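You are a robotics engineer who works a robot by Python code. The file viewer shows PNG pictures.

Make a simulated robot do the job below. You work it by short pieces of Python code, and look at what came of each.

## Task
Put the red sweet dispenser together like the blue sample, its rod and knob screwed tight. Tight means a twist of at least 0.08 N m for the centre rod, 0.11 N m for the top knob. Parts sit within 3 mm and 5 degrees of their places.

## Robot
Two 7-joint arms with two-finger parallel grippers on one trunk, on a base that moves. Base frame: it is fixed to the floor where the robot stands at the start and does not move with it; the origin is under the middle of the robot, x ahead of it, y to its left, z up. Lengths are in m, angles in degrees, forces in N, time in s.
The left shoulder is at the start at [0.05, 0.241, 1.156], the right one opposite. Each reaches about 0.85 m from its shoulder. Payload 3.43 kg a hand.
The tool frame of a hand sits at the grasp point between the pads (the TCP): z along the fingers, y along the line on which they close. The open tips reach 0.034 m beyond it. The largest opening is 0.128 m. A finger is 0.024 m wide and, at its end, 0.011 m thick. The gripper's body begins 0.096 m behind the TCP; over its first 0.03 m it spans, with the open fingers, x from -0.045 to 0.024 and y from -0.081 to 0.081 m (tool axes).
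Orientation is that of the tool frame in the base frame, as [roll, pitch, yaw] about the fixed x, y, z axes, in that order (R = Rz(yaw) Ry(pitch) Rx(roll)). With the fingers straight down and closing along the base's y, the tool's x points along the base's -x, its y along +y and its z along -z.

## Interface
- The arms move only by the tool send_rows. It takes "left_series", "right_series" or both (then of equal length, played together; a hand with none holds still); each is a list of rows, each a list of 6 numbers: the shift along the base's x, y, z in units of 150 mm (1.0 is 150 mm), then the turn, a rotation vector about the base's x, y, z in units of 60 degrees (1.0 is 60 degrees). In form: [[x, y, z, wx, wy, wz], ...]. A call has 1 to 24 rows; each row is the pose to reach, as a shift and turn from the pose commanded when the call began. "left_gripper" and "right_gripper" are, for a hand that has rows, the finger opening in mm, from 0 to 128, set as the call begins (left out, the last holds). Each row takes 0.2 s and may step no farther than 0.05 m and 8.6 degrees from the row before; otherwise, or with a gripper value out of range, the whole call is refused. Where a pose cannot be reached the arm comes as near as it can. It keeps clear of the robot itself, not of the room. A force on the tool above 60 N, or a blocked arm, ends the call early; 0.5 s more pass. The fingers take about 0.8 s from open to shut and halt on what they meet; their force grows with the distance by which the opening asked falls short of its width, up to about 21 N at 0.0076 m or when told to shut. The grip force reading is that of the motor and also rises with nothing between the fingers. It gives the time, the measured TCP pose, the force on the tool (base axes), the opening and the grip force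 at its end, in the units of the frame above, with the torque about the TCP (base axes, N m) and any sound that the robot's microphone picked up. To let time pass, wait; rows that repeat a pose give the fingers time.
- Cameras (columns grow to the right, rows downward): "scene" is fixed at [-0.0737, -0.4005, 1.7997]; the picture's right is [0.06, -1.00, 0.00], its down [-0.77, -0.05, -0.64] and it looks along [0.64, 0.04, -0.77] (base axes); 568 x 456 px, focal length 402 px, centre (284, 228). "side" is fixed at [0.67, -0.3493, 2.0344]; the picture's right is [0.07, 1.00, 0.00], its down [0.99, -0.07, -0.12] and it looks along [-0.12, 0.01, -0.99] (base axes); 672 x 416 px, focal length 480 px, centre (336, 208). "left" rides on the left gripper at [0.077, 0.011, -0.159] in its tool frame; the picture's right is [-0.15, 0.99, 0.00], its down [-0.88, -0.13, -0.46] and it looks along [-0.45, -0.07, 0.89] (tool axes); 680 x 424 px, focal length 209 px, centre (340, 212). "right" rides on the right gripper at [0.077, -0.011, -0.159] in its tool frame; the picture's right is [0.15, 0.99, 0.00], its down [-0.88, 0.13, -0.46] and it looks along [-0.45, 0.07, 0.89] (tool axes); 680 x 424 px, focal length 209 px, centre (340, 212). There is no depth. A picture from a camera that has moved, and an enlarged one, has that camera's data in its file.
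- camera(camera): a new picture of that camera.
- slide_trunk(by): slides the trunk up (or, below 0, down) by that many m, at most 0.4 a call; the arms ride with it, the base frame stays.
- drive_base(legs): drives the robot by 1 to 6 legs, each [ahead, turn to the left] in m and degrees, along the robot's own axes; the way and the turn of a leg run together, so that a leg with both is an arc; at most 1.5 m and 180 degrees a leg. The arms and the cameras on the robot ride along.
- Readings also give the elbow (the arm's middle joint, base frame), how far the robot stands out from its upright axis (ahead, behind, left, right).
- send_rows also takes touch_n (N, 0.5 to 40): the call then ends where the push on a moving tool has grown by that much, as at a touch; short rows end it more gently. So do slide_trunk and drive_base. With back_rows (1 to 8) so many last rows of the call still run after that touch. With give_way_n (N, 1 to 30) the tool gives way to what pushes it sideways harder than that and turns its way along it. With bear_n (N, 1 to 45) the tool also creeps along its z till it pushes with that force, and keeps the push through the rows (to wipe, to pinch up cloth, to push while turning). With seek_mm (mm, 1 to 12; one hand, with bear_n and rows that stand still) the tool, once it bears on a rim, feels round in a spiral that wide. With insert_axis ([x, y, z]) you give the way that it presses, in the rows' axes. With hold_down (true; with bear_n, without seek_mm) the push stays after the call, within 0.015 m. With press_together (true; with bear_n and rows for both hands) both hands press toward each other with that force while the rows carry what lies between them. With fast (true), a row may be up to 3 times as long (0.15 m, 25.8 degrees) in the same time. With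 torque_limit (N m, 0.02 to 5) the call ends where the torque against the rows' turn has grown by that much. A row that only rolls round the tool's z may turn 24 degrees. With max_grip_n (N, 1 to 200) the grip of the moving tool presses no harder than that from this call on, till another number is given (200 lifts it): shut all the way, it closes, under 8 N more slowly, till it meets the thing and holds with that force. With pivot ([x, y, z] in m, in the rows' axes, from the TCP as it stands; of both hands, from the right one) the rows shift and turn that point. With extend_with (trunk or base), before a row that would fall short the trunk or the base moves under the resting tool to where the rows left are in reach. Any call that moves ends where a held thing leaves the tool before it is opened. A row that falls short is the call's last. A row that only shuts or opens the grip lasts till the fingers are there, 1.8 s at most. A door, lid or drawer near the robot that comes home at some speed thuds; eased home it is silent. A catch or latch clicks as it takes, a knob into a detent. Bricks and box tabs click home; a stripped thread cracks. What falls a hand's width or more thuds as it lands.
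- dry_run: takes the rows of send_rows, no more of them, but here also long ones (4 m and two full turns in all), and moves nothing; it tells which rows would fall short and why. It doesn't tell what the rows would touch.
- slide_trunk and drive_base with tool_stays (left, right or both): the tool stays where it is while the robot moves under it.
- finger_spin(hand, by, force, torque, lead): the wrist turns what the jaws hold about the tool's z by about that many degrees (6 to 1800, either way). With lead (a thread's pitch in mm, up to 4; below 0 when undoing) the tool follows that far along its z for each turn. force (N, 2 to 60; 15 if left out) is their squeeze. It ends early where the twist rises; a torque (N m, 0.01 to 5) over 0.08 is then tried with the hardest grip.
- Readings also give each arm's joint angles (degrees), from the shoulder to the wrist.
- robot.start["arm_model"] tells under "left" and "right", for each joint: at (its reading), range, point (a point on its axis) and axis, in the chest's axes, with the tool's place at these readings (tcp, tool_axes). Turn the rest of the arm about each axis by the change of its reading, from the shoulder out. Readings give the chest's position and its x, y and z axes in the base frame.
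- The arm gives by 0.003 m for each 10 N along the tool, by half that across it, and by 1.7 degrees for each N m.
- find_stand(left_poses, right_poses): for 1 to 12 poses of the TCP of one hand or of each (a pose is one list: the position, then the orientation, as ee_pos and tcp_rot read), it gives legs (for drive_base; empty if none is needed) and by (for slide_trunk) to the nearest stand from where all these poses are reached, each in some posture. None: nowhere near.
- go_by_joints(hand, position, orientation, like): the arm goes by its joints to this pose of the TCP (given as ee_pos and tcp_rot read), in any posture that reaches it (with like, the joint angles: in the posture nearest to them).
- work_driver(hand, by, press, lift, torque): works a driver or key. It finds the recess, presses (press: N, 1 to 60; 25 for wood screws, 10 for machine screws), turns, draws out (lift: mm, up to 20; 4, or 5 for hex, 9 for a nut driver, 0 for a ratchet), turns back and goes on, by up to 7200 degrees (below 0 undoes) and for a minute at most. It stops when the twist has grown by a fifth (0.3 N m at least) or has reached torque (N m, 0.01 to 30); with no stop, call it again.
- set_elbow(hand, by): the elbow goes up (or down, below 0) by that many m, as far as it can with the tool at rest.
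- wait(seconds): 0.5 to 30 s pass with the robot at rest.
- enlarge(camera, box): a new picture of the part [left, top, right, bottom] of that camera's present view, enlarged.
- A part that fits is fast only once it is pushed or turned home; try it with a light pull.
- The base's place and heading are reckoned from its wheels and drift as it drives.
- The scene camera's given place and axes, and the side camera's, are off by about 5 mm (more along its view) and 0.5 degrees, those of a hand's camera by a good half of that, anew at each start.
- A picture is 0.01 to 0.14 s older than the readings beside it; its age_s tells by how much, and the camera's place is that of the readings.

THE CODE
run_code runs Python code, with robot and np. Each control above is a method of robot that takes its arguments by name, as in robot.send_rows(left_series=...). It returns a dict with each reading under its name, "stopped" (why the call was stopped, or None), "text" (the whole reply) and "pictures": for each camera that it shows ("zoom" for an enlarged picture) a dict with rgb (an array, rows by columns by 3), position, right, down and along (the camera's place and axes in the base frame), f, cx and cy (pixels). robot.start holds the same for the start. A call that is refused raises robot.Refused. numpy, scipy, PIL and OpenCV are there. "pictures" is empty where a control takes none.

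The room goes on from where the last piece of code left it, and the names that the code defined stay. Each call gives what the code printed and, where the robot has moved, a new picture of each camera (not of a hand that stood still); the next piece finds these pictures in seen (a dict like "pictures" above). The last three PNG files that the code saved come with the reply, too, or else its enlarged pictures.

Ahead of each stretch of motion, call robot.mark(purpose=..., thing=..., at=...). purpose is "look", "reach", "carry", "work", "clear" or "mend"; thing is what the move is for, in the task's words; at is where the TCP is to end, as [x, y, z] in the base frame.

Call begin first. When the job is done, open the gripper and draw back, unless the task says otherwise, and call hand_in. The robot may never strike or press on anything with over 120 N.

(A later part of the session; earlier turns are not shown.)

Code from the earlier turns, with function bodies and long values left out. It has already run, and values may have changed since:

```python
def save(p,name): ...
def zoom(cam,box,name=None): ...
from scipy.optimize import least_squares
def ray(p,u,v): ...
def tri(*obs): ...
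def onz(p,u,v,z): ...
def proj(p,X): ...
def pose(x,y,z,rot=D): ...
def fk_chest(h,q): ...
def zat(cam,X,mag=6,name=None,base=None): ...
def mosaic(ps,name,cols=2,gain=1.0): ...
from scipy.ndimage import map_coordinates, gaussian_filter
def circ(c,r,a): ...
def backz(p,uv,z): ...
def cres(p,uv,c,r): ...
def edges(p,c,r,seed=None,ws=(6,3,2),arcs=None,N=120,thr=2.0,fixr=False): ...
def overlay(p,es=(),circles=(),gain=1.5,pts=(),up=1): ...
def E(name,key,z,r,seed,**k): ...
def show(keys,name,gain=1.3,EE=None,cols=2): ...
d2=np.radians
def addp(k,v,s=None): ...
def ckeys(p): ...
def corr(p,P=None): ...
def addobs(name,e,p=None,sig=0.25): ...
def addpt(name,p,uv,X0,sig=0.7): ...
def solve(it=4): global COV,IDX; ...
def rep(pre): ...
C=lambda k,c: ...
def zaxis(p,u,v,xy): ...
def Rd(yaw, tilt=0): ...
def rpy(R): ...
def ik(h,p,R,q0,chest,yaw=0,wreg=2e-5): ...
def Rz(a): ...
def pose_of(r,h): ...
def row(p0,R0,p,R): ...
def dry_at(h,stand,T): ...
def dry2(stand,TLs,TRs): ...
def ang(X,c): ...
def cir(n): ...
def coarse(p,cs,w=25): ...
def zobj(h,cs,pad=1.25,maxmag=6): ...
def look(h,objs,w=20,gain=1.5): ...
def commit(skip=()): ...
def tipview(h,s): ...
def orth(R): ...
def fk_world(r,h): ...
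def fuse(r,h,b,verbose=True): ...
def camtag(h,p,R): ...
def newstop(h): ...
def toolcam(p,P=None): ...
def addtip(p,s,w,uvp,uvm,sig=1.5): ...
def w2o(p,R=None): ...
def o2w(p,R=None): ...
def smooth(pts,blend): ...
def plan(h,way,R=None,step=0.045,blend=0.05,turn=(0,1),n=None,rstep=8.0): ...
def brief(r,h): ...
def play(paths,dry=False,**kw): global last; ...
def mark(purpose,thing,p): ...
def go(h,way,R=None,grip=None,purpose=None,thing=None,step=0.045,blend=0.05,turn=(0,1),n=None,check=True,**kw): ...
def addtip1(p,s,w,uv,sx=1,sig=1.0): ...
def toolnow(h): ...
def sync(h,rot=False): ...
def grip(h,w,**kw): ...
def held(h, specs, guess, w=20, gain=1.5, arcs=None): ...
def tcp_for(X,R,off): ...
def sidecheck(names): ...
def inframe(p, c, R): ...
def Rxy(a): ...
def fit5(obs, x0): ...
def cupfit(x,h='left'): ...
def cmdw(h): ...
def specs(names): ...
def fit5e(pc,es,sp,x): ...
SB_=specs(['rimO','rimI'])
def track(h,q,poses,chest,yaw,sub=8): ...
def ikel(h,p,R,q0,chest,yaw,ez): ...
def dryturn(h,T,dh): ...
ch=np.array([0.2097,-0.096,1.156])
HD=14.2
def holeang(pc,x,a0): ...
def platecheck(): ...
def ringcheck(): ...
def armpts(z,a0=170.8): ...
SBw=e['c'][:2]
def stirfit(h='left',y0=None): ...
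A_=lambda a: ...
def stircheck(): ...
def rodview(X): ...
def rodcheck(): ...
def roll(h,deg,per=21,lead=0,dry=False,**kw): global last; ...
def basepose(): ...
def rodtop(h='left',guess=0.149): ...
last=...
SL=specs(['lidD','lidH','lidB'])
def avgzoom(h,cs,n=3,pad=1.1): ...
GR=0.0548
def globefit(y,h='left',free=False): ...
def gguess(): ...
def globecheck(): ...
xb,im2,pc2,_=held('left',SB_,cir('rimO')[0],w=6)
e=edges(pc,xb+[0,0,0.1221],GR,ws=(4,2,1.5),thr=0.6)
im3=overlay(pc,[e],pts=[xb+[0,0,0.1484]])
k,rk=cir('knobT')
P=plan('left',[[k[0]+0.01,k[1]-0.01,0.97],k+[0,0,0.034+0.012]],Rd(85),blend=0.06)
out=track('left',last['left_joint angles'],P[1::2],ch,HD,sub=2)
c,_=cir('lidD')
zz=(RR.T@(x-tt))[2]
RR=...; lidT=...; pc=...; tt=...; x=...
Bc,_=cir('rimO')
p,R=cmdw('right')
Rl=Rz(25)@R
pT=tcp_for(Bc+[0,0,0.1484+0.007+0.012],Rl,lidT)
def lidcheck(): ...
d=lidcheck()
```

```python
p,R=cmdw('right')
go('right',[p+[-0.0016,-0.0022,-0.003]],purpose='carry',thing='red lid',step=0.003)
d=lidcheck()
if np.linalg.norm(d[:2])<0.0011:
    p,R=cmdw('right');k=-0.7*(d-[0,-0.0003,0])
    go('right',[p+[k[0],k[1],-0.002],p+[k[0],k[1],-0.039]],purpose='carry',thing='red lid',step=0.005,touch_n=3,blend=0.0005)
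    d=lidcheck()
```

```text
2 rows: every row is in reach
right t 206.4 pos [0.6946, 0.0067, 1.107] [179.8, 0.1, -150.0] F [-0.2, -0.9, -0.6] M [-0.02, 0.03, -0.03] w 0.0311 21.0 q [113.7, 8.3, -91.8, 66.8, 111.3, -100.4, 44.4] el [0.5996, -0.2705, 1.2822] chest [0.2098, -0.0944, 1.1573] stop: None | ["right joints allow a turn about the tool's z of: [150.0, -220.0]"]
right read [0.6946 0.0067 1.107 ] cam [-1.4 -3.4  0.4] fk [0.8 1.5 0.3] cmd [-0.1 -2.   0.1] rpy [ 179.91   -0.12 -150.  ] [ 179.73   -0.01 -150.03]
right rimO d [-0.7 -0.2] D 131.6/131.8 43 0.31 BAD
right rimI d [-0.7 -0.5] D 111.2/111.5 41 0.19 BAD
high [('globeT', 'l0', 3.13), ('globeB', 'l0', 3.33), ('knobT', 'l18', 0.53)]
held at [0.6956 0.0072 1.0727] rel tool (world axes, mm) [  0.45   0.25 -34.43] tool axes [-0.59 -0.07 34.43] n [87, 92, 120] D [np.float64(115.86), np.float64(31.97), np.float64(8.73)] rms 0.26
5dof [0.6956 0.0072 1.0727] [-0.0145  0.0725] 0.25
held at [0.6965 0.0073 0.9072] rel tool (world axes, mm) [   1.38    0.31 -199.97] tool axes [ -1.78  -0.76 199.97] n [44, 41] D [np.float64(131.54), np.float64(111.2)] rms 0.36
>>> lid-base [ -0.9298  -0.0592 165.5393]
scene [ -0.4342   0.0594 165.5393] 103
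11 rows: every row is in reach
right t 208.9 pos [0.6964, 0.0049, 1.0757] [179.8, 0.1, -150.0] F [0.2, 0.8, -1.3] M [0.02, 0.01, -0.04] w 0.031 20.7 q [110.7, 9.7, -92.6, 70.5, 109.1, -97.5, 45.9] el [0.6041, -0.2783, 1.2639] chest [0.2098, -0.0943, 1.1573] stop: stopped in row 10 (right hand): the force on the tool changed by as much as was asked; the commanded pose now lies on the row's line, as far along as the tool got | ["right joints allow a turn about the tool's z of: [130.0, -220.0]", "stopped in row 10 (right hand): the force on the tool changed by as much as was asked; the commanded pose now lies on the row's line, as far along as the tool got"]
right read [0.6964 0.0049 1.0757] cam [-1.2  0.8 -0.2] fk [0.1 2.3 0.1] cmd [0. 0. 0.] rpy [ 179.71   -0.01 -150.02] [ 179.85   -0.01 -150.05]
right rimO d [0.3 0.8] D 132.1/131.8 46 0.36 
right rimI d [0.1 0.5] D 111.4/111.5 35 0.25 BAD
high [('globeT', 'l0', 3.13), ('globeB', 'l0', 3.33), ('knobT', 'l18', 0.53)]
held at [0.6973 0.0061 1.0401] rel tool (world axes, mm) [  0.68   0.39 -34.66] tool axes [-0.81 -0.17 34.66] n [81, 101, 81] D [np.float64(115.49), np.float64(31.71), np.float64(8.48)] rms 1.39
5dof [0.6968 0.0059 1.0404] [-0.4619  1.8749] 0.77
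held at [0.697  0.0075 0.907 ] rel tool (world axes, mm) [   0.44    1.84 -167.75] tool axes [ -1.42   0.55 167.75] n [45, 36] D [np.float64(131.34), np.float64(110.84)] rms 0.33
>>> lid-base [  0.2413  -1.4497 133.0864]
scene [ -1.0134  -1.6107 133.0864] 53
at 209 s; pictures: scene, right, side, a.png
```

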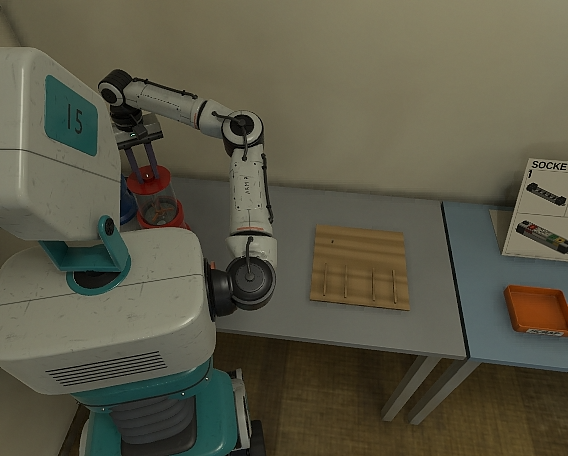

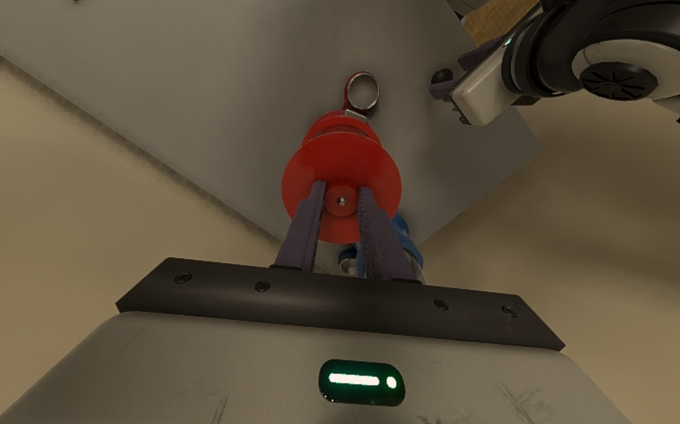

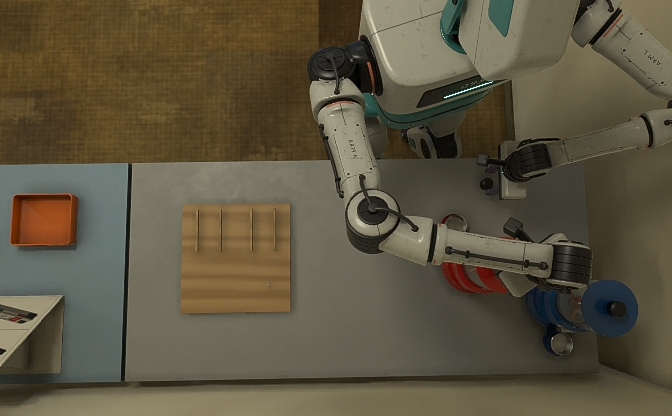

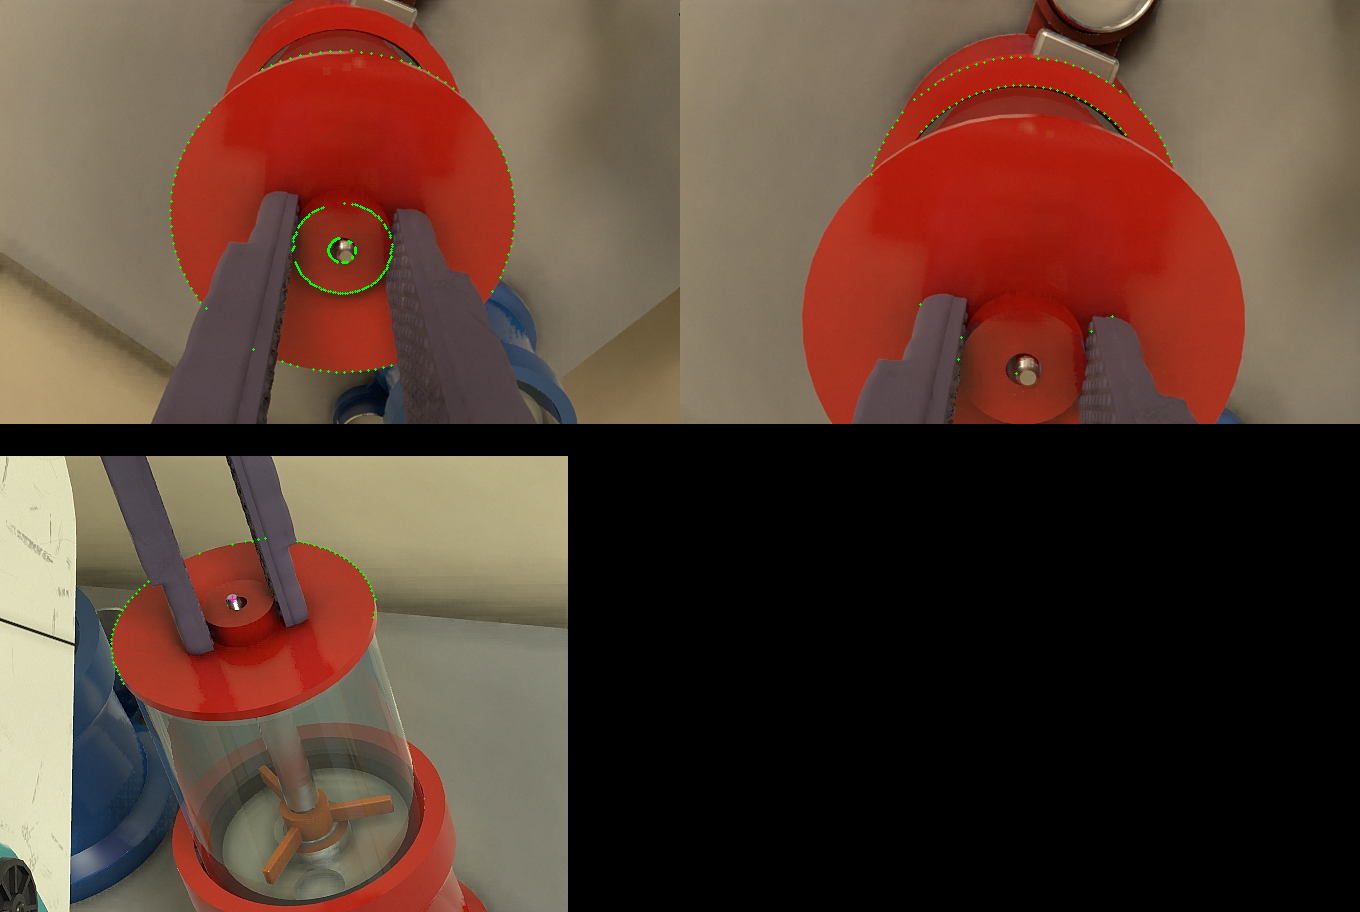

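```python
sync('right');p,R=cmdw('right');dR=Rxy([d2(0.75),d2(-1.7)]);piv=p+R@lidT
p1=piv+[0.0004,0.0013,0.0002]-dR@R@lidT
go('right',[p1],dR@R,purpose='mend',thing='red lid',n=3)
def lidcheck2():
    newstop('right');look('right',['base'],w=12);commit();tt,RR=toolnow('right');x=tt+RR@lidT
    pc=avgzoom('right',[(x,0.06)]);a=RR@lidA;y=np.r_[x,-a[1],a[0]]
    for ws in[(4,2),(2,1.5)]:
        pf=inframe(pc,y[:3],Rxy(y[3:]));es=[edges(pf,[0,0,dz],r,ws=ws,fixr=True) for dz,r in SL[:2]]
        y,rms=fit5([(pc,e['uv'],dz,r) for e,(dz,r) in zip(es,SL)],y)
    Bc,_=cir('rimO');print('>>> lid-base',(y[:3]-Bc)*1e3,'tilt',np.degrees(y[3:]),rms)
    ps=corr(zat('scene',x-[0,0,0.03]));e=edges(inframe(ps,y[:3],Rxy(y[3:])),[0,0,0],SL[0][1],ws=(4,2,1.5),fixr=True);print('scene',(e['c']+y[:3]-Bc)*1e3,e['n'])
    mosaic([overlay(corr(zobj('right',[(x+[0,0,0.012],0.016)])),pts=[Bc+[0,0,0.1484]]),overlay(ps)],'a.png');return y[:3]-Bc
lidA=R.T@Rxy([d2(-0.75),d2(1.7)])[:,2]
d=lidcheck2()
```

```text
3 rows: every row is in reach
right t 209.9 pos [0.6957, 0.0065, 1.0746] [-179.9, 2.1, -150.1] F [0.0, 0.5, -1.2] M [-0.01, 0.0, -0.01] w 0.031 21.1 q [111.0, 10.7, -92.6, 73.4, 107.8, -95.8, 47.6] el [0.6052, -0.2819, 1.2658] chest [0.2097, -0.0942, 1.1573] stop: None | ["right joints allow a turn about the tool's z of: [130.0, -220.0]"]
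right read [0.6957 0.0065 1.0746] cam [-1.5 -1.  -0.6] fk [-0.1  1.8  0.2] cmd [-0.3 -0.5  0.3] rpy [-179.93    2.06 -150.02] [-179.85    2.08 -150.1 ]
right rimO d [-0.   0.1] D 131.6/131.8 51 0.25 
right rimI d [-0.3 -0.4] D 110.8/111.5 44 0.26 BAD
high [('globeT', 'l0', 3.13), ('globeB', 'l0', 3.33), ('knobT', 'l18', 0.53)]
>>> lid-base [  0.192    0.3622 132.4185] tilt [ 0.2729 -0.2252] 0.28782733002689753
scene [ -0.212   -0.0635 132.4185] 104
at 210 s; pictures: scene, side, a.png
```

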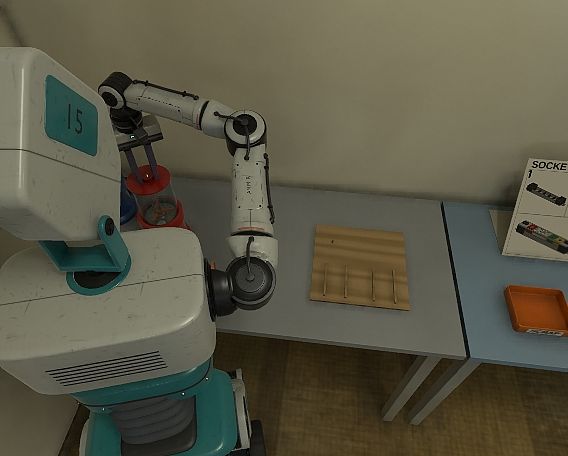

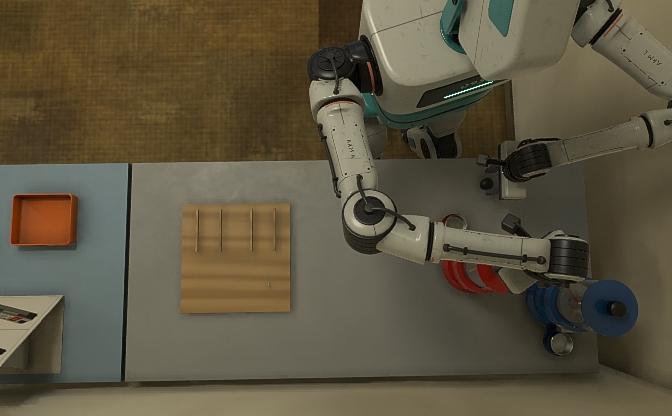

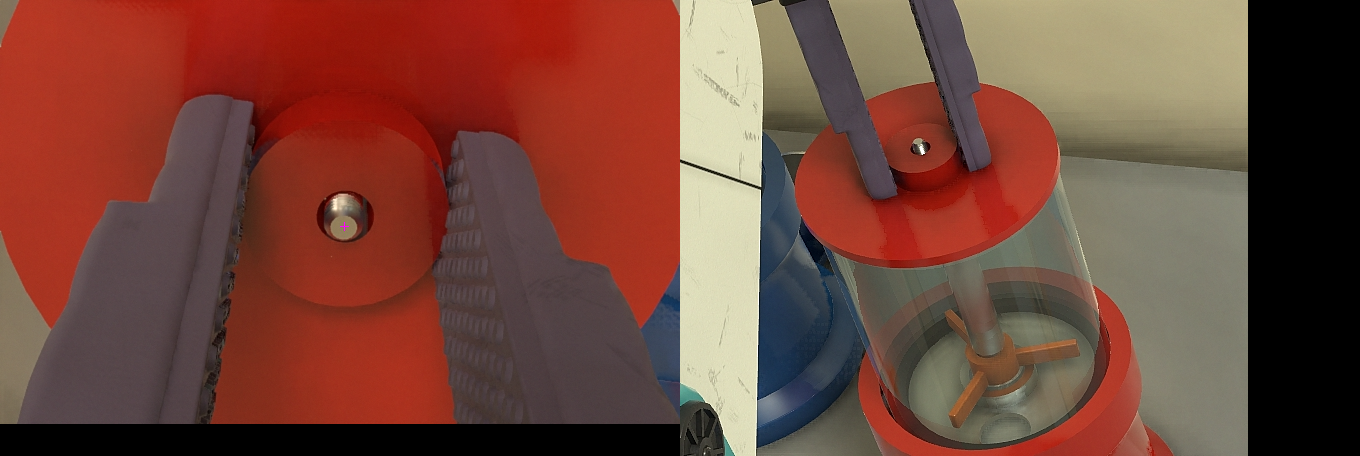

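```python
p,R=cmdw('right')
go('right',[p+[0,-0.0002,-0.0075]],purpose='carry',thing='red lid',step=0.002,touch_n=3)
d=lidcheck2()
ps=corr(zat('side',[0.797,0.2,1.04]));
for z in(1.034,1.036,1.038):
    e=edges(ps,[*SBw,z],SL[0][1],ws=(5,2,1.5),arcs=[(0,170)]);print(z,(e['c'][:2]-SBw)*1e3,e['r']*2000,e['n'])
```

```text
6 rows: every row is in reach
right t 211.8 pos [0.6943, 0.0056, 1.0696] [-179.9, 2.0, -150.0] F [1.1, -0.4, 0.8] M [-0.06, 0.05, -0.01] w 0.031 21.1 q [110.5, 10.9, -92.6, 74.0, 107.5, -95.4, 47.8] el [0.6044, -0.2846, 1.2656] chest [0.2097, -0.0943, 1.1573] stop: stopped in row 6 (right hand): the force on the tool changed by as much as was asked; the commanded pose now lies on the row's line, as far along as the tool got | ["right joints allow a turn about the tool's z of: [130.0, -220.0]", "stopped in row 6 (right hand): the force on the tool changed by as much as was asked; the commanded pose now lies on the row's line, as far along as the tool got"]
right read [0.6943 0.0056 1.0696] cam [-0.4 -2.4 -0.5] fk [0.4 2.8 0.7] cmd [0. 0. 0.] rpy [-179.87    1.97 -149.95] [-179.98    2.04 -149.96]
right rimO d [-0.3 -0.4] D 131.3/131.8 51 0.35 
right rimI d [-0.3 -0.6] D 111.2/111.5 44 0.29 BAD
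high [('globeT', 'l0', 3.13), ('globeB', 'l0', 3.33), ('knobT', 'l18', 0.53)]
>>> lid-base [ -0.781   -0.3094 127.908 ] tilt [ 0.1732 -0.1902] 0.2603593869982474
scene [ -1.5704  -0.6896 127.908 ] 106
1.034 [0.1717 1.381 ] 116.09118355851763 57
1.036 [-0.0935  0.2616] 115.8406242958025 57
1.038 [-0.3584 -0.871 ] 115.60793936128847 57
at 212 s; pictures: scene, right, side, a.png
```

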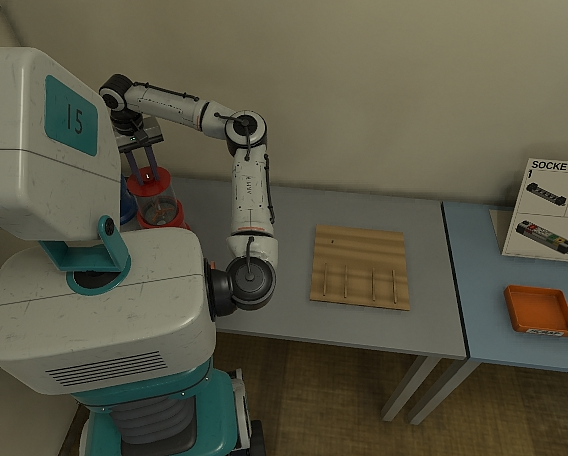

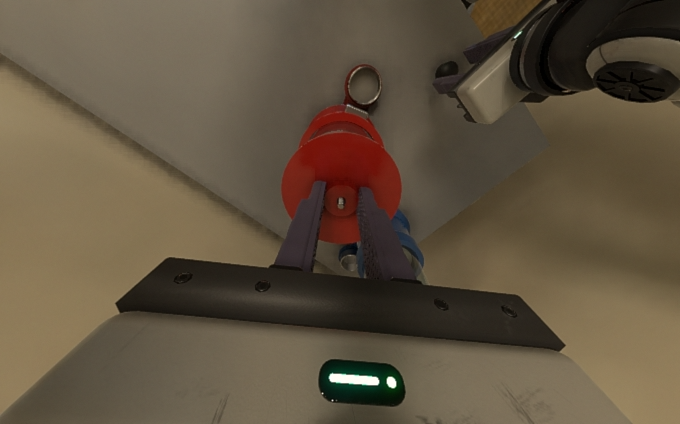

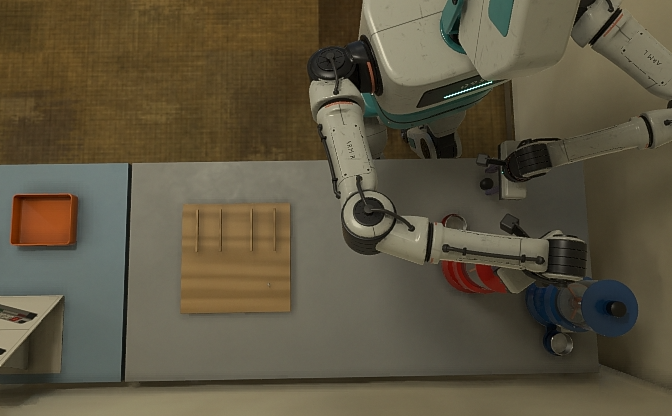

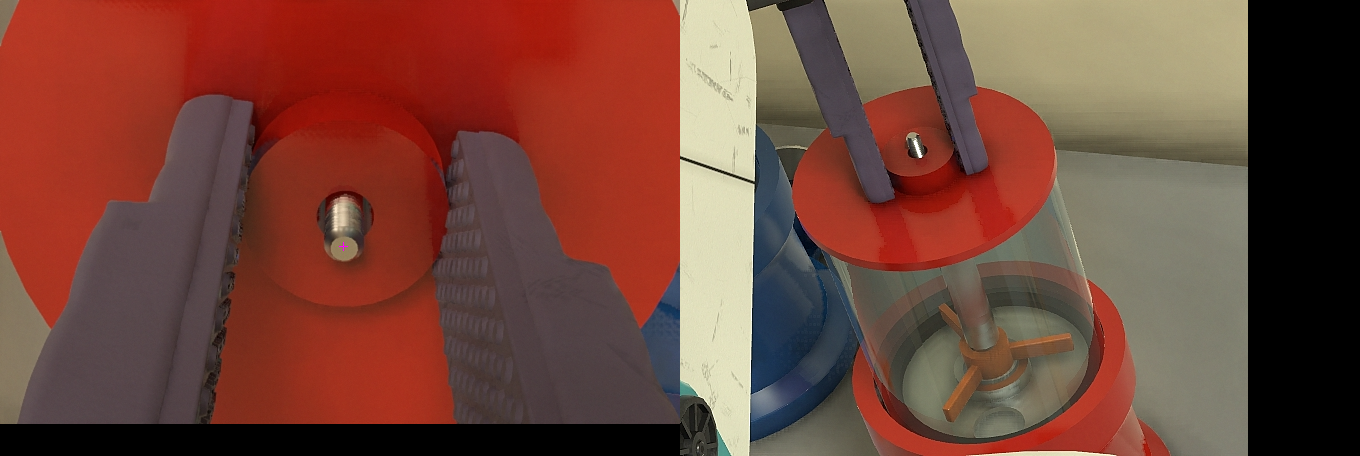

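```python
sync('right');p,R=cmdw('right');mark('clear','red lid',p);grip('right',44)
go('right',[p+[0,0,0.05],[0.69,-0.27,1.07]],Rd(8),purpose='clear',thing='red lid',blend=0.02)
newstop('left');look('left',['base','tray'],w=10);commit(skip=('trayI',))
def knobfit(X,h='left',a0=None):
    pk=avgzoom(h,[(X,0.02)]);sh=coarse(pk,[(X,0.0157)],12);c=onz(pk,*(proj(pk,X)[0]+sh),X[2])
    im=gaussian_filter(np.log(np.asarray(pk['rgb']).astype(float)+15),(0.7,0.7,0));a=np.linspace(0,2*np.pi,240,endpoint=False);rs=np.arange(0.0146,0.0168,0.00004)
    pts=[]
    for t in a:
        q=proj(pk,c+np.outer(rs,[np.cos(t),np.sin(t),0]));v=np.stack([map_coordinates(im[...,j],[q[:,1]-.5,q[:,0]-.5],order=1) for j in range(3)],-1)
        gg=np.linalg.norm(v[6:]-v[:-6],axis=1);i=gg.argmax()
        if gg[i]>0.04: pts.append(c[:2]+rs[i+3]*np.array([np.cos(t),np.sin(t)]))
    pts=np.array(pts)
    def f(x):
        d=pts-x[:2];th=(np.arctan2(d[:,1],d[:,0])-x[3]+np.pi/12)%(np.pi/6)-np.pi/12;return (np.linalg.norm(d,axis=1)*np.cos(th)-x[2])*1e3
    s=min([least_squares(f,[*c[:2],0.0155,d2(b)],loss='cauchy',f_scale=0.08,x_scale=[1e-3]*3+[.1]) for b in(0,10,20)],key=lambda s:s.cost)
    c=np.r_[s.x[:2],X[2]];tt,RR=toolnow(h);print('knob',c,'AF %.2f'%(s.x[2]*2e3),'flat normal %.1f'%(np.degrees(s.x[3])%30),'in tool',RR.T@(c-tt)*1e3,len(pts),np.median(abs(s.fun)))
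    return c,np.degrees(s.x[3])%30,overlay(pk,[dict(uv=proj(pk,np.c_[pts,np.full(len(pts),X[2])]))],gain=2.2,circles=[(c-[0,0,0.019],0.016)])
k,_=cir('knobT');kc,ka,im=knobfit(k);print(k);mosaic([im],'a.png',cols=1)
```

```text
right t 212.6 pos [0.6942, 0.0056, 1.0696] [-179.9, 2.0, -150.0] F [-0.7, 0.1, -0.2] M [0.0, 0.01, 0.02] w 0.0441 0.0 q [110.5, 10.9, -92.6, 74.0, 107.5, -95.4, 47.8] el [0.6054, -0.287, 1.2642] chest [0.2097, -0.0943, 1.1573] stop: None | ['left_mean force: [0.1, 0.24, -0.16]', 'right_mean force: [-0.08, -0.03, -0.07]', "right joints allow a turn about the tool's z of: [130.0, -220.0]"]
10 rows: every row is in reach
right t 215.1 pos [0.6907, -0.2714, 1.0669] [179.7, 0.3, -172.0] F [0.2, -1.0, -0.5] M [0.01, -0.01, 0.02] w 0.0441 0.2 q [115.3, 58.3, -94.7, 105.3, 107.4, -102.2, 54.6] el [0.5365, -0.5244, 1.23] chest [0.2097, -0.0944, 1.1573] stop: None | ["right joints allow a turn about the tool's z of: [120.0, -230.0]"]
left read [0.4899 0.0754 0.8441] cam [-0.3  0.5  0.2] fk [-0.5  2.4  0. ] cmd [ 0.  -0.9 -0.1] rpy [179.8    0.09 -95.25] [179.89  -0.06 -95.2 ]
left rimO d [ 2.7 -0.3] D 133.3/131.8 37 0.21 BAD
left rimI d [ 2.8 -0.5] D 113.2/111.5 33 0.23 BAD
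left trayO d [1.2 0.2] D 65.9/65.9 77 0.3 
left trayI d [1.1 0.2] D 56.8/56.8 50 0.42 
high [('globeT', 'l0', 3.13), ('globeB', 'l0', 3.33), ('knobT', 'l18', 0.53)]
knob [0.4903 0.0751 0.798 ] AF 31.00 flat normal 26.0 in tool [ 1.1013 -1.4882 45.9496] 234 0.027560415276435893
[0.4905 0.0748 0.798 ]
at 215 s; pictures: scene, right, side, a.png
```

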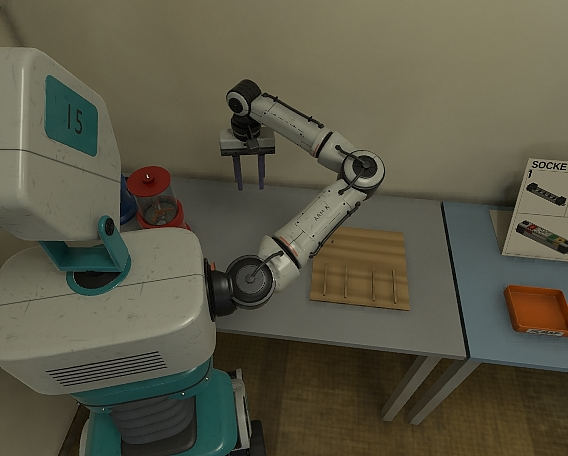

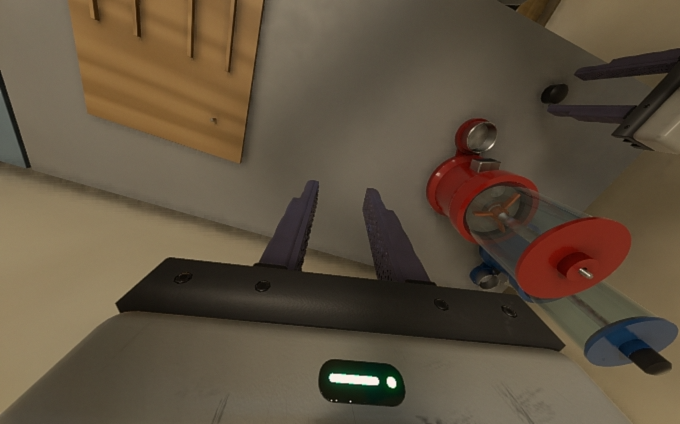

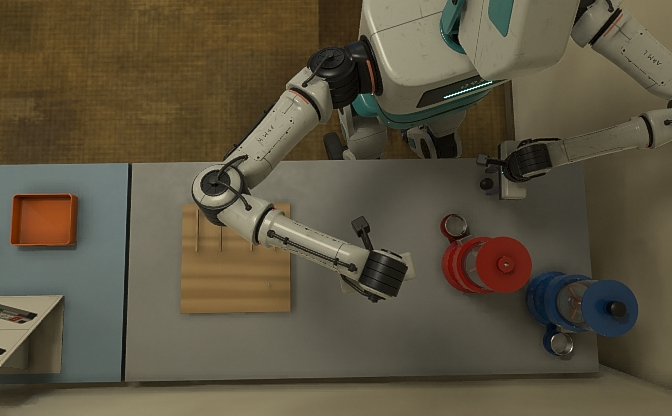

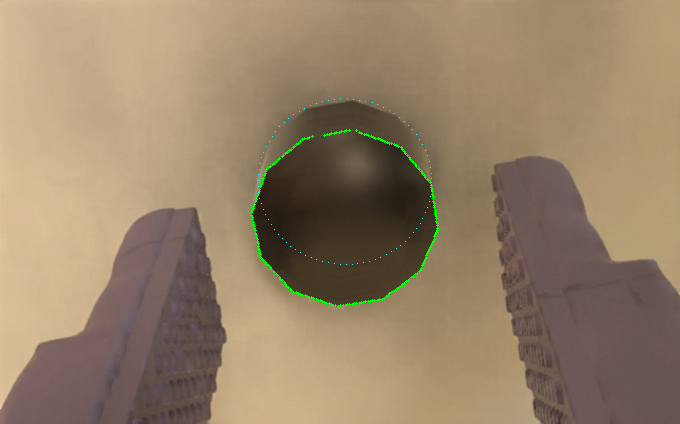

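```python
sync('left',rot=True)
go('left',[kc+[0,0,0.0184]],Rd(86),purpose='reach',thing='top knob',step=0.01)
newstop('left');look('left',['tray'],w=10);commit(skip=('trayI',));kc2,ka,im0=knobfit(kc);tt,RR=toolnow('left');off=RR.T@(kc2-tt)
newstop('right');look('right',['base','tray'],w=15);commit();pr=corr(zobj('right',[(kc,0.03)]))
mosaic([im0,overlay(pr,gain=2)],'a.png')
```

```text
4 rows: every row is in reach
left t 216.5 pos [0.4903, 0.0763, 0.8161] [179.8, -0.1, -93.9] F [-0.8, 0.2, 0.8] M [-0.01, -0.02, 0.0] w 0.0459 0.1 q [92.7, 29.2, -114.8, 124.4, -101.6, 69.4, -11.3] el [0.4345, 0.3501, 1.1599] chest [0.2097, -0.0943, 1.1573] stop: None | ["left joints allow a turn about the tool's z of: [160.0, -190.0]"]
left read [0.4903 0.0763 0.8161] cam [ 1.8 -1.9  0.5] fk [1.  0.8 0.7] cmd [-0.4 -1.4  0.3] rpy [179.83  -0.1  -93.95] [179.84  -0.04 -93.83]
left trayO d [0.5 0.9] D 65.9/65.9 76 0.32 
left trayI d [0.4 0.9] D 56.8/56.8 53 0.35 
high [('globeT', 'l0', 3.13), ('globeB', 'l0', 3.33), ('knobT', 'l18', 0.53)]
knob [0.4903 0.075  0.798 ] AF 30.92 flat normal 26.1 in tool [ 0.6186  0.6518 18.1991] 232 0.02370553248851829
right read [ 0.6907 -0.2709  1.067 ] cam [-1.5 -0.7  0.9] fk [-0.9  1.7  0.8] cmd [-1.5  0.4  3. ] rpy [ 179.74    0.17 -171.84] [ 179.76    0.21 -171.91]
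right rimO d [0.4 0.4] D 131.9/131.8 114 0.22 
right rimI d [0.4 0.4] D 111.7/111.5 108 0.21 
right trayO d [0.4 0.3] D 65.9/65.9 83 0.27 
right trayI d [0.3 0.4] D 57.0/56.8 70 0.28 
high [('globeT', 'l0', 3.13), ('globeB', 'l0', 3.33), ('knobT', 'l18', 0.53)]
at 216 s; pictures: scene, left, side, a.png
```

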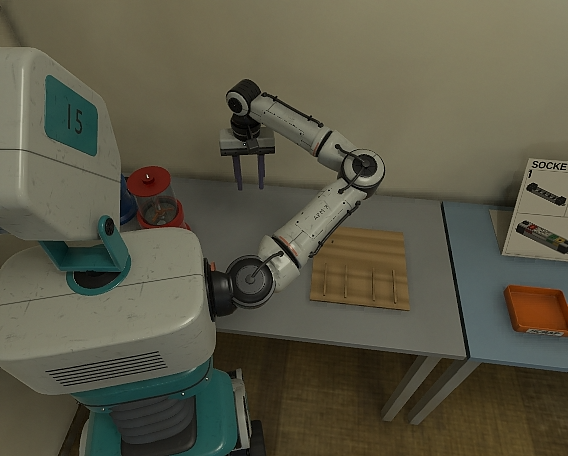

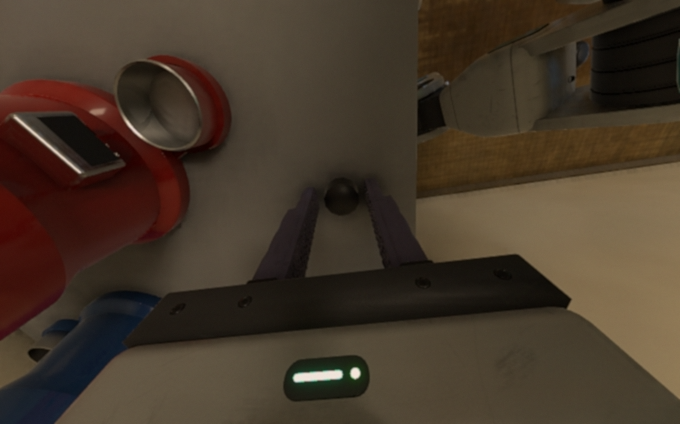

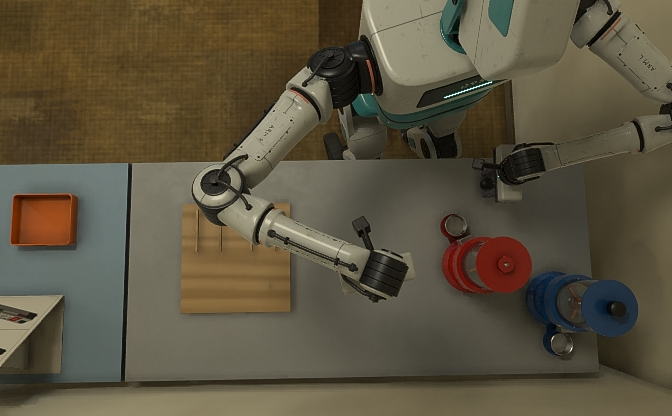

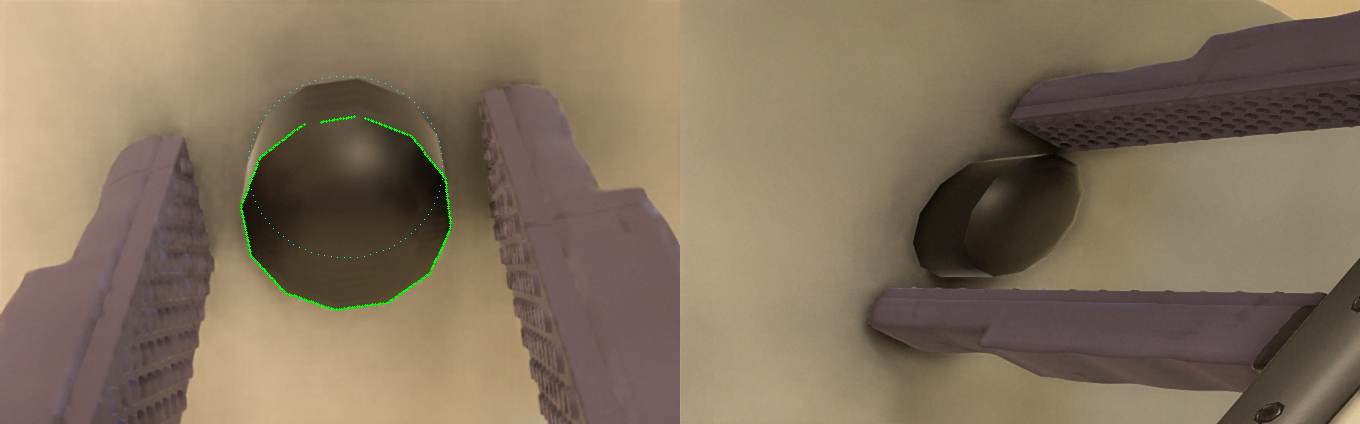

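```python
p,R=cmdw('left')
go('left',[p+R@[0.0004,0.0004,0]],grip=0,n=1,check=False)
newstop('left');kc2,ka,im0=knobfit(kc);tt,RR=toolnow('left');kc2,ka,im0=knobfit(tt+RR@[0,0,0.0185]);knobT=RR.T@(kc2-tt)
Bc,_=cir('rimO');p,R=cmdw('left');Rk=Rz(100)@R;pT=tcp_for(Bc+[0,0,0.1484+0.006+0.018],Rk,knobT)
P=plan('left',[p+[0,0,0.06],[0.525,0.06,1.01],[0.61,0.033,1.127],[pT[0],pT[1],1.127],pT],Rk,blend=0.05,step=0.035,turn=(0.15,0.9))
out=track('left',last['left_joint angles'],P[2::3],ch,HD,sub=3)
assert max(o[2][1] for o in out)<0.38 and play({'left':P},dry=True)
mark('carry','top knob',pT);play({'left':P})
def knobcheck():
    newstop('left');newstop('right');look('left',['base'],w=10);look('right',['base'],w=10);commit();Bc,_=cir('rimO')
    tt,RR=toolnow('left');kc,ka,im=knobfit(tt+RR@knobT)
    xl,im1,_,_=held('left',SL[:1],Bc+[0,0,0.128],w=10);xr,im2,_,_=held('right',SL[:1],Bc+[0,0,0.128],w=10)
    print('lid-base by right',(xr-Bc)*1e3,'by left',(xl-Bc)*1e3);d=kc-xl+xr-Bc;print('>>> knob top - base',d*1e3,'direct',(kc-Bc)*1e3,'lean',np.degrees(RR[:2,2]))
    pr=corr(zobj('right',[(Bc+[0,0,0.152],0.02)]))
    mosaic([im,overlay(pr,circles=[(Bc+d,0.016),(Bc+d-[0,0,0.018],0.016)],pts=[Bc+[0,0,0.1484]],gain=2),im1,im2],'a.png');return d
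d=knobcheck()
```

```text
left t 217.5 pos [0.4907, 0.0736, 0.8152] [179.8, 0.0, -93.7] F [-0.1, 0.5, -0.1] M [0.03, 0.01, -0.06] w 0.031 20.1 q [92.6, 29.1, -114.8, 124.6, -101.8, 69.5, -10.9] el [0.4373, 0.3506, 1.1612] chest [0.2097, -0.0943, 1.1573] stop: None | ["left joints allow a turn about the tool's z of: [160.0, -190.0]"]
left read [0.4907 0.0736 0.8152] cam [-0.2  1.4  1.2] fk [-0.7  2.9  1.3] cmd [-1.2  0.9  1.2] rpy [179.8   -0.12 -93.91] [179.85   0.01 -93.78]
knob [0.4908 0.0745 0.798 ] AF 30.87 flat normal 26.1 in tool [ 0.4738  0.0155 17.8272] 233 0.02742108721789753
knob [0.4908 0.0748 0.7973] AF 30.99 flat normal 26.1 in tool [ 0.1629 -0.0297 18.5002] 232 0.024558231624925014
[0.489 0.074 0.837] [  94.   30. -112.  126.  -99.   72.  -12.] err 0.0000 el [0.433 0.354 1.167]
[0.496 0.072 0.897] [  98.   32. -103.  127.  -90.   79.  -10.] err 0.0000 el [0.426 0.359 1.19 ]
[0.515 0.064 0.972] [106.  30. -96. 122. -77.  85.  10.] err 0.0000 el [0.425 0.35  1.231]
[0.548 0.052 1.041] [113.  26. -93. 110. -68.  90.  26.] err 0.0000 el [0.427 0.328 1.27 ]
[0.594 0.038 1.102] [118.  18. -91.  93. -63.  96.  41.] err 0.0000 el [0.437 0.291 1.297]
[0.661 0.018 1.127] [119.   7. -94.  70. -62.  99.  53.] err 0.0000 el [0.458 0.232 1.306]
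[0.696 0.007 1.108] [116.   1. -96.  59. -64.  98.  51.] err 0.0000 el [0.474 0.202 1.292]
23 rows: every row is in reach
left t 222.4 pos [0.6977, 0.0076, 1.0985] [-179.9, -0.2, 6.2] F [-0.1, -0.1, -0.6] M [0.02, 0.01, -0.03] w 0.031 20.7 q [118.1, 0.4, -101.6, 60.3, -60.5, 94.7, 50.1] el [0.4725, 0.199, 1.2994] chest [0.2098, -0.0944, 1.1575] stop: None | ["left joints allow a turn about the tool's z of: [220.0, -140.0]"]
left read [0.6977 0.0076 1.0985] cam [ 0.7 -0.4 -0.7] fk [-0.1  1.2  0.1] cmd [-1.3 -0.5  0.6] rpy [-179.78   -0.31    6.07] [-179.81   -0.24    6.12]
right read [ 0.6905 -0.2709  1.0672] cam [-1.4 -0.7  0.9] fk [-1.   1.7  0.8] cmd [-1.3  0.4  2.8] rpy [ 179.73    0.17 -171.85] [ 179.71    0.13 -171.99]
left rimO d [1.4 1.1] D 131.4/131.8 40 0.55 BAD
left rimI d [0.9 0.5] D 111.1/111.5 31 0.41 BAD
right rimO d [0.4 0.4] D 131.9/131.8 114 0.2 
right rimI d [0.3 0.4] D 111.7/111.5 107 0.21 
high [('globeT', 'l0', 3.13), ('globeB', 'l0', 3.32), ('knobT', 'l18', 0.53)]
knob [0.6986 0.0084 1.0799] AF 30.96 flat normal 6.1 in tool [ 0.2611 -0.0406 18.5008] 240 0.028641552099263265
held at [0.6967 0.0086 1.0354] rel tool (world axes, mm) [ -1.63   0.33 -63.02] tool axes [-1.93 -0.26 63.01] n [87] D [np.float64(115.47)] rms 0.25
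held at [0.6963 0.0078 1.0349] rel tool (world axes, mm) [  5.88 277.99 -32.5 ] tool axes [-45.4  274.16  33.84] n [103] D [np.float64(115.11)] rms 0.22
lid-base by right [ -0.7558   0.2847 126.7088] by left [ -0.4174   1.0843 127.1437]
>>> knob top - base [  1.2248   0.1066 171.2294] direct [  1.5632   0.9062 171.6643] lean [0.281  0.2487]
at 222 s; pictures: scene, left, side, a.png
```

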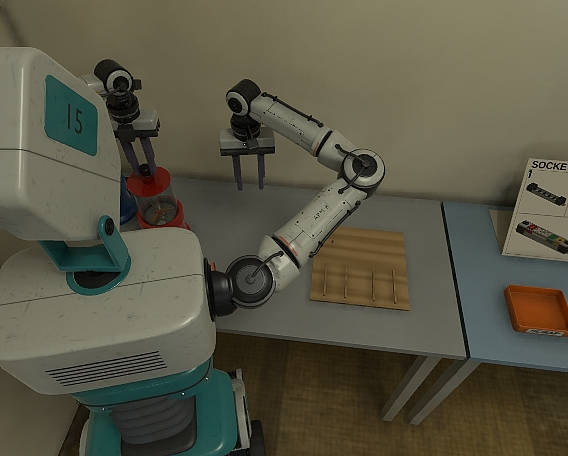

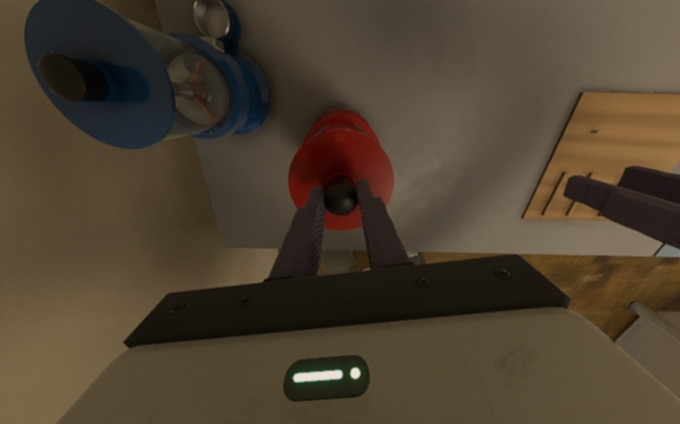

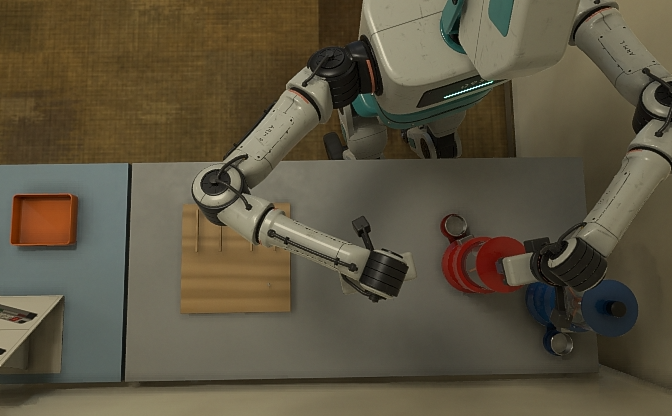

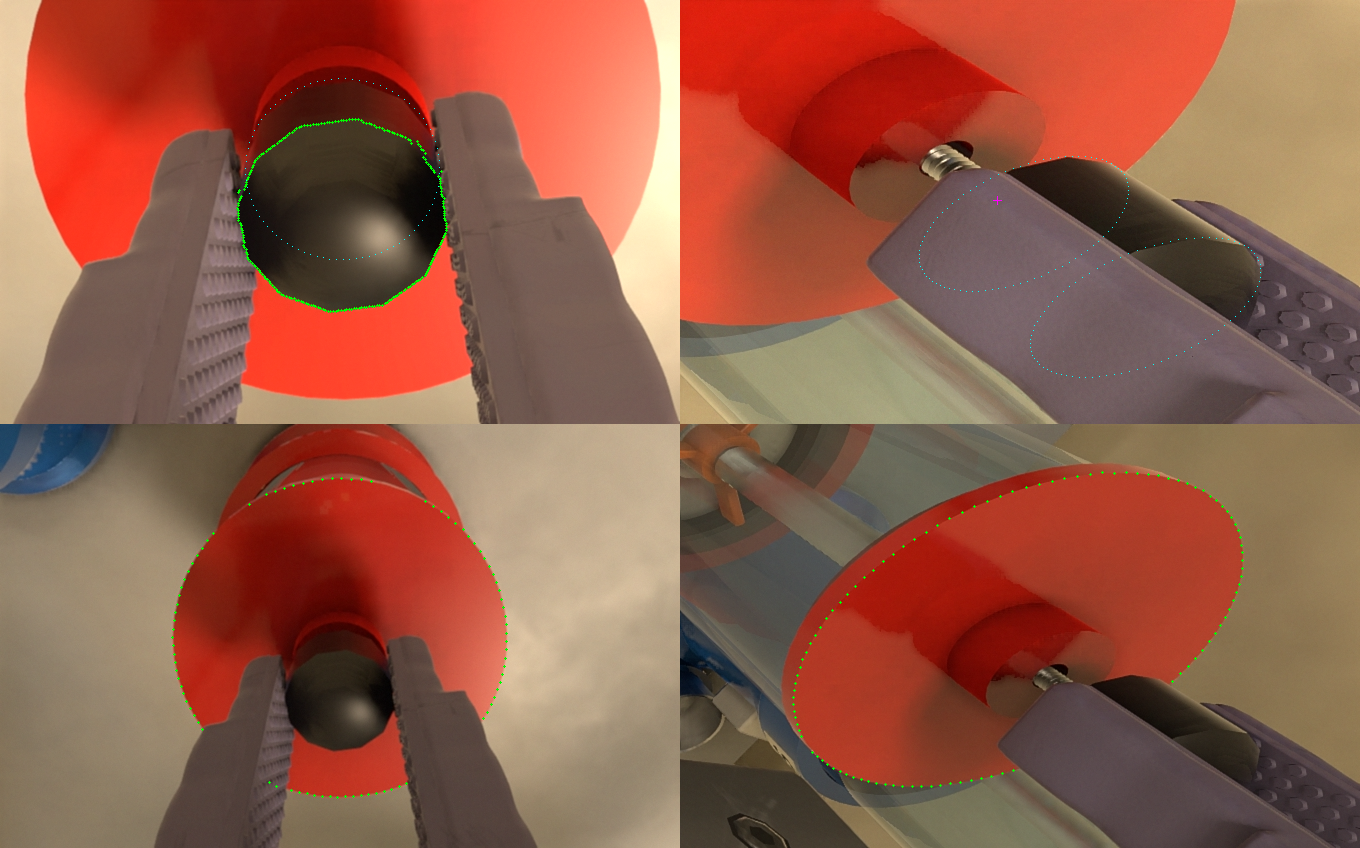

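```python
Bc,_=cir('rimO');obs=[];ims=[]
for cam in('side','scene','right'):
    X=Bc+[0,0,0.1275]
    p=corr(zobj(cam,[(X,0.058),(Bc,0.066)],pad=1.1)) if cam=='right' else corr(zat(cam,Bc+[0,0,0.08]-([0.005,0.014,0] if cam=='side' else np.zeros(3))))
    eb=edges(p,Bc,cir('rimO')[1],ws=(4,2,1.5),fixr=True);p=dict(p,position=p['position']-(eb['c']-Bc))
    e=edges(p,X,SL[0][1],ws=(4,2,1.5),fixr=True);obs.append((p,e['uv'],0,SL[0][1]));print(cam,'base shift',(eb['c']-Bc)*1e3,eb['n'],'lid',(e['c']-Bc)*1e3,e['n']);ims.append(overlay(p,[e,eb]))
y,rms=fit5(obs,np.r_[X,0,0]);lidO=y[:3]-Bc;print(lidO*1e3,np.degrees(y[3:]),rms)
ps=obs[1][0];e=edges(ps,Bc+d,0.0157,ws=(3,2),fixr=True,arcs=[(-40,70)]);print('knob by scene',(e['c']-Bc)*1e3,e['n'])
mosaic(ims,'a.png')
```

```text
side base shift [-0.0109  0.0875  0.    ] 77 lid [ -0.9734  -0.1158 127.5   ] 87
scene base shift [-0.0558  0.0391  0.    ] 98 lid [ -1.4558  -0.2517 127.5   ] 95
right base shift [ 0.0634 -0.015   0.    ] 112 lid [ -0.975   -0.9542 127.5   ] 95
[ -0.9042   0.0483 126.8611] [-0.0619  0.0042] 0.279797110633932
knob by scene [  2.4227   0.4934 171.2294] 31
at 222 s; pictures: a.png
```

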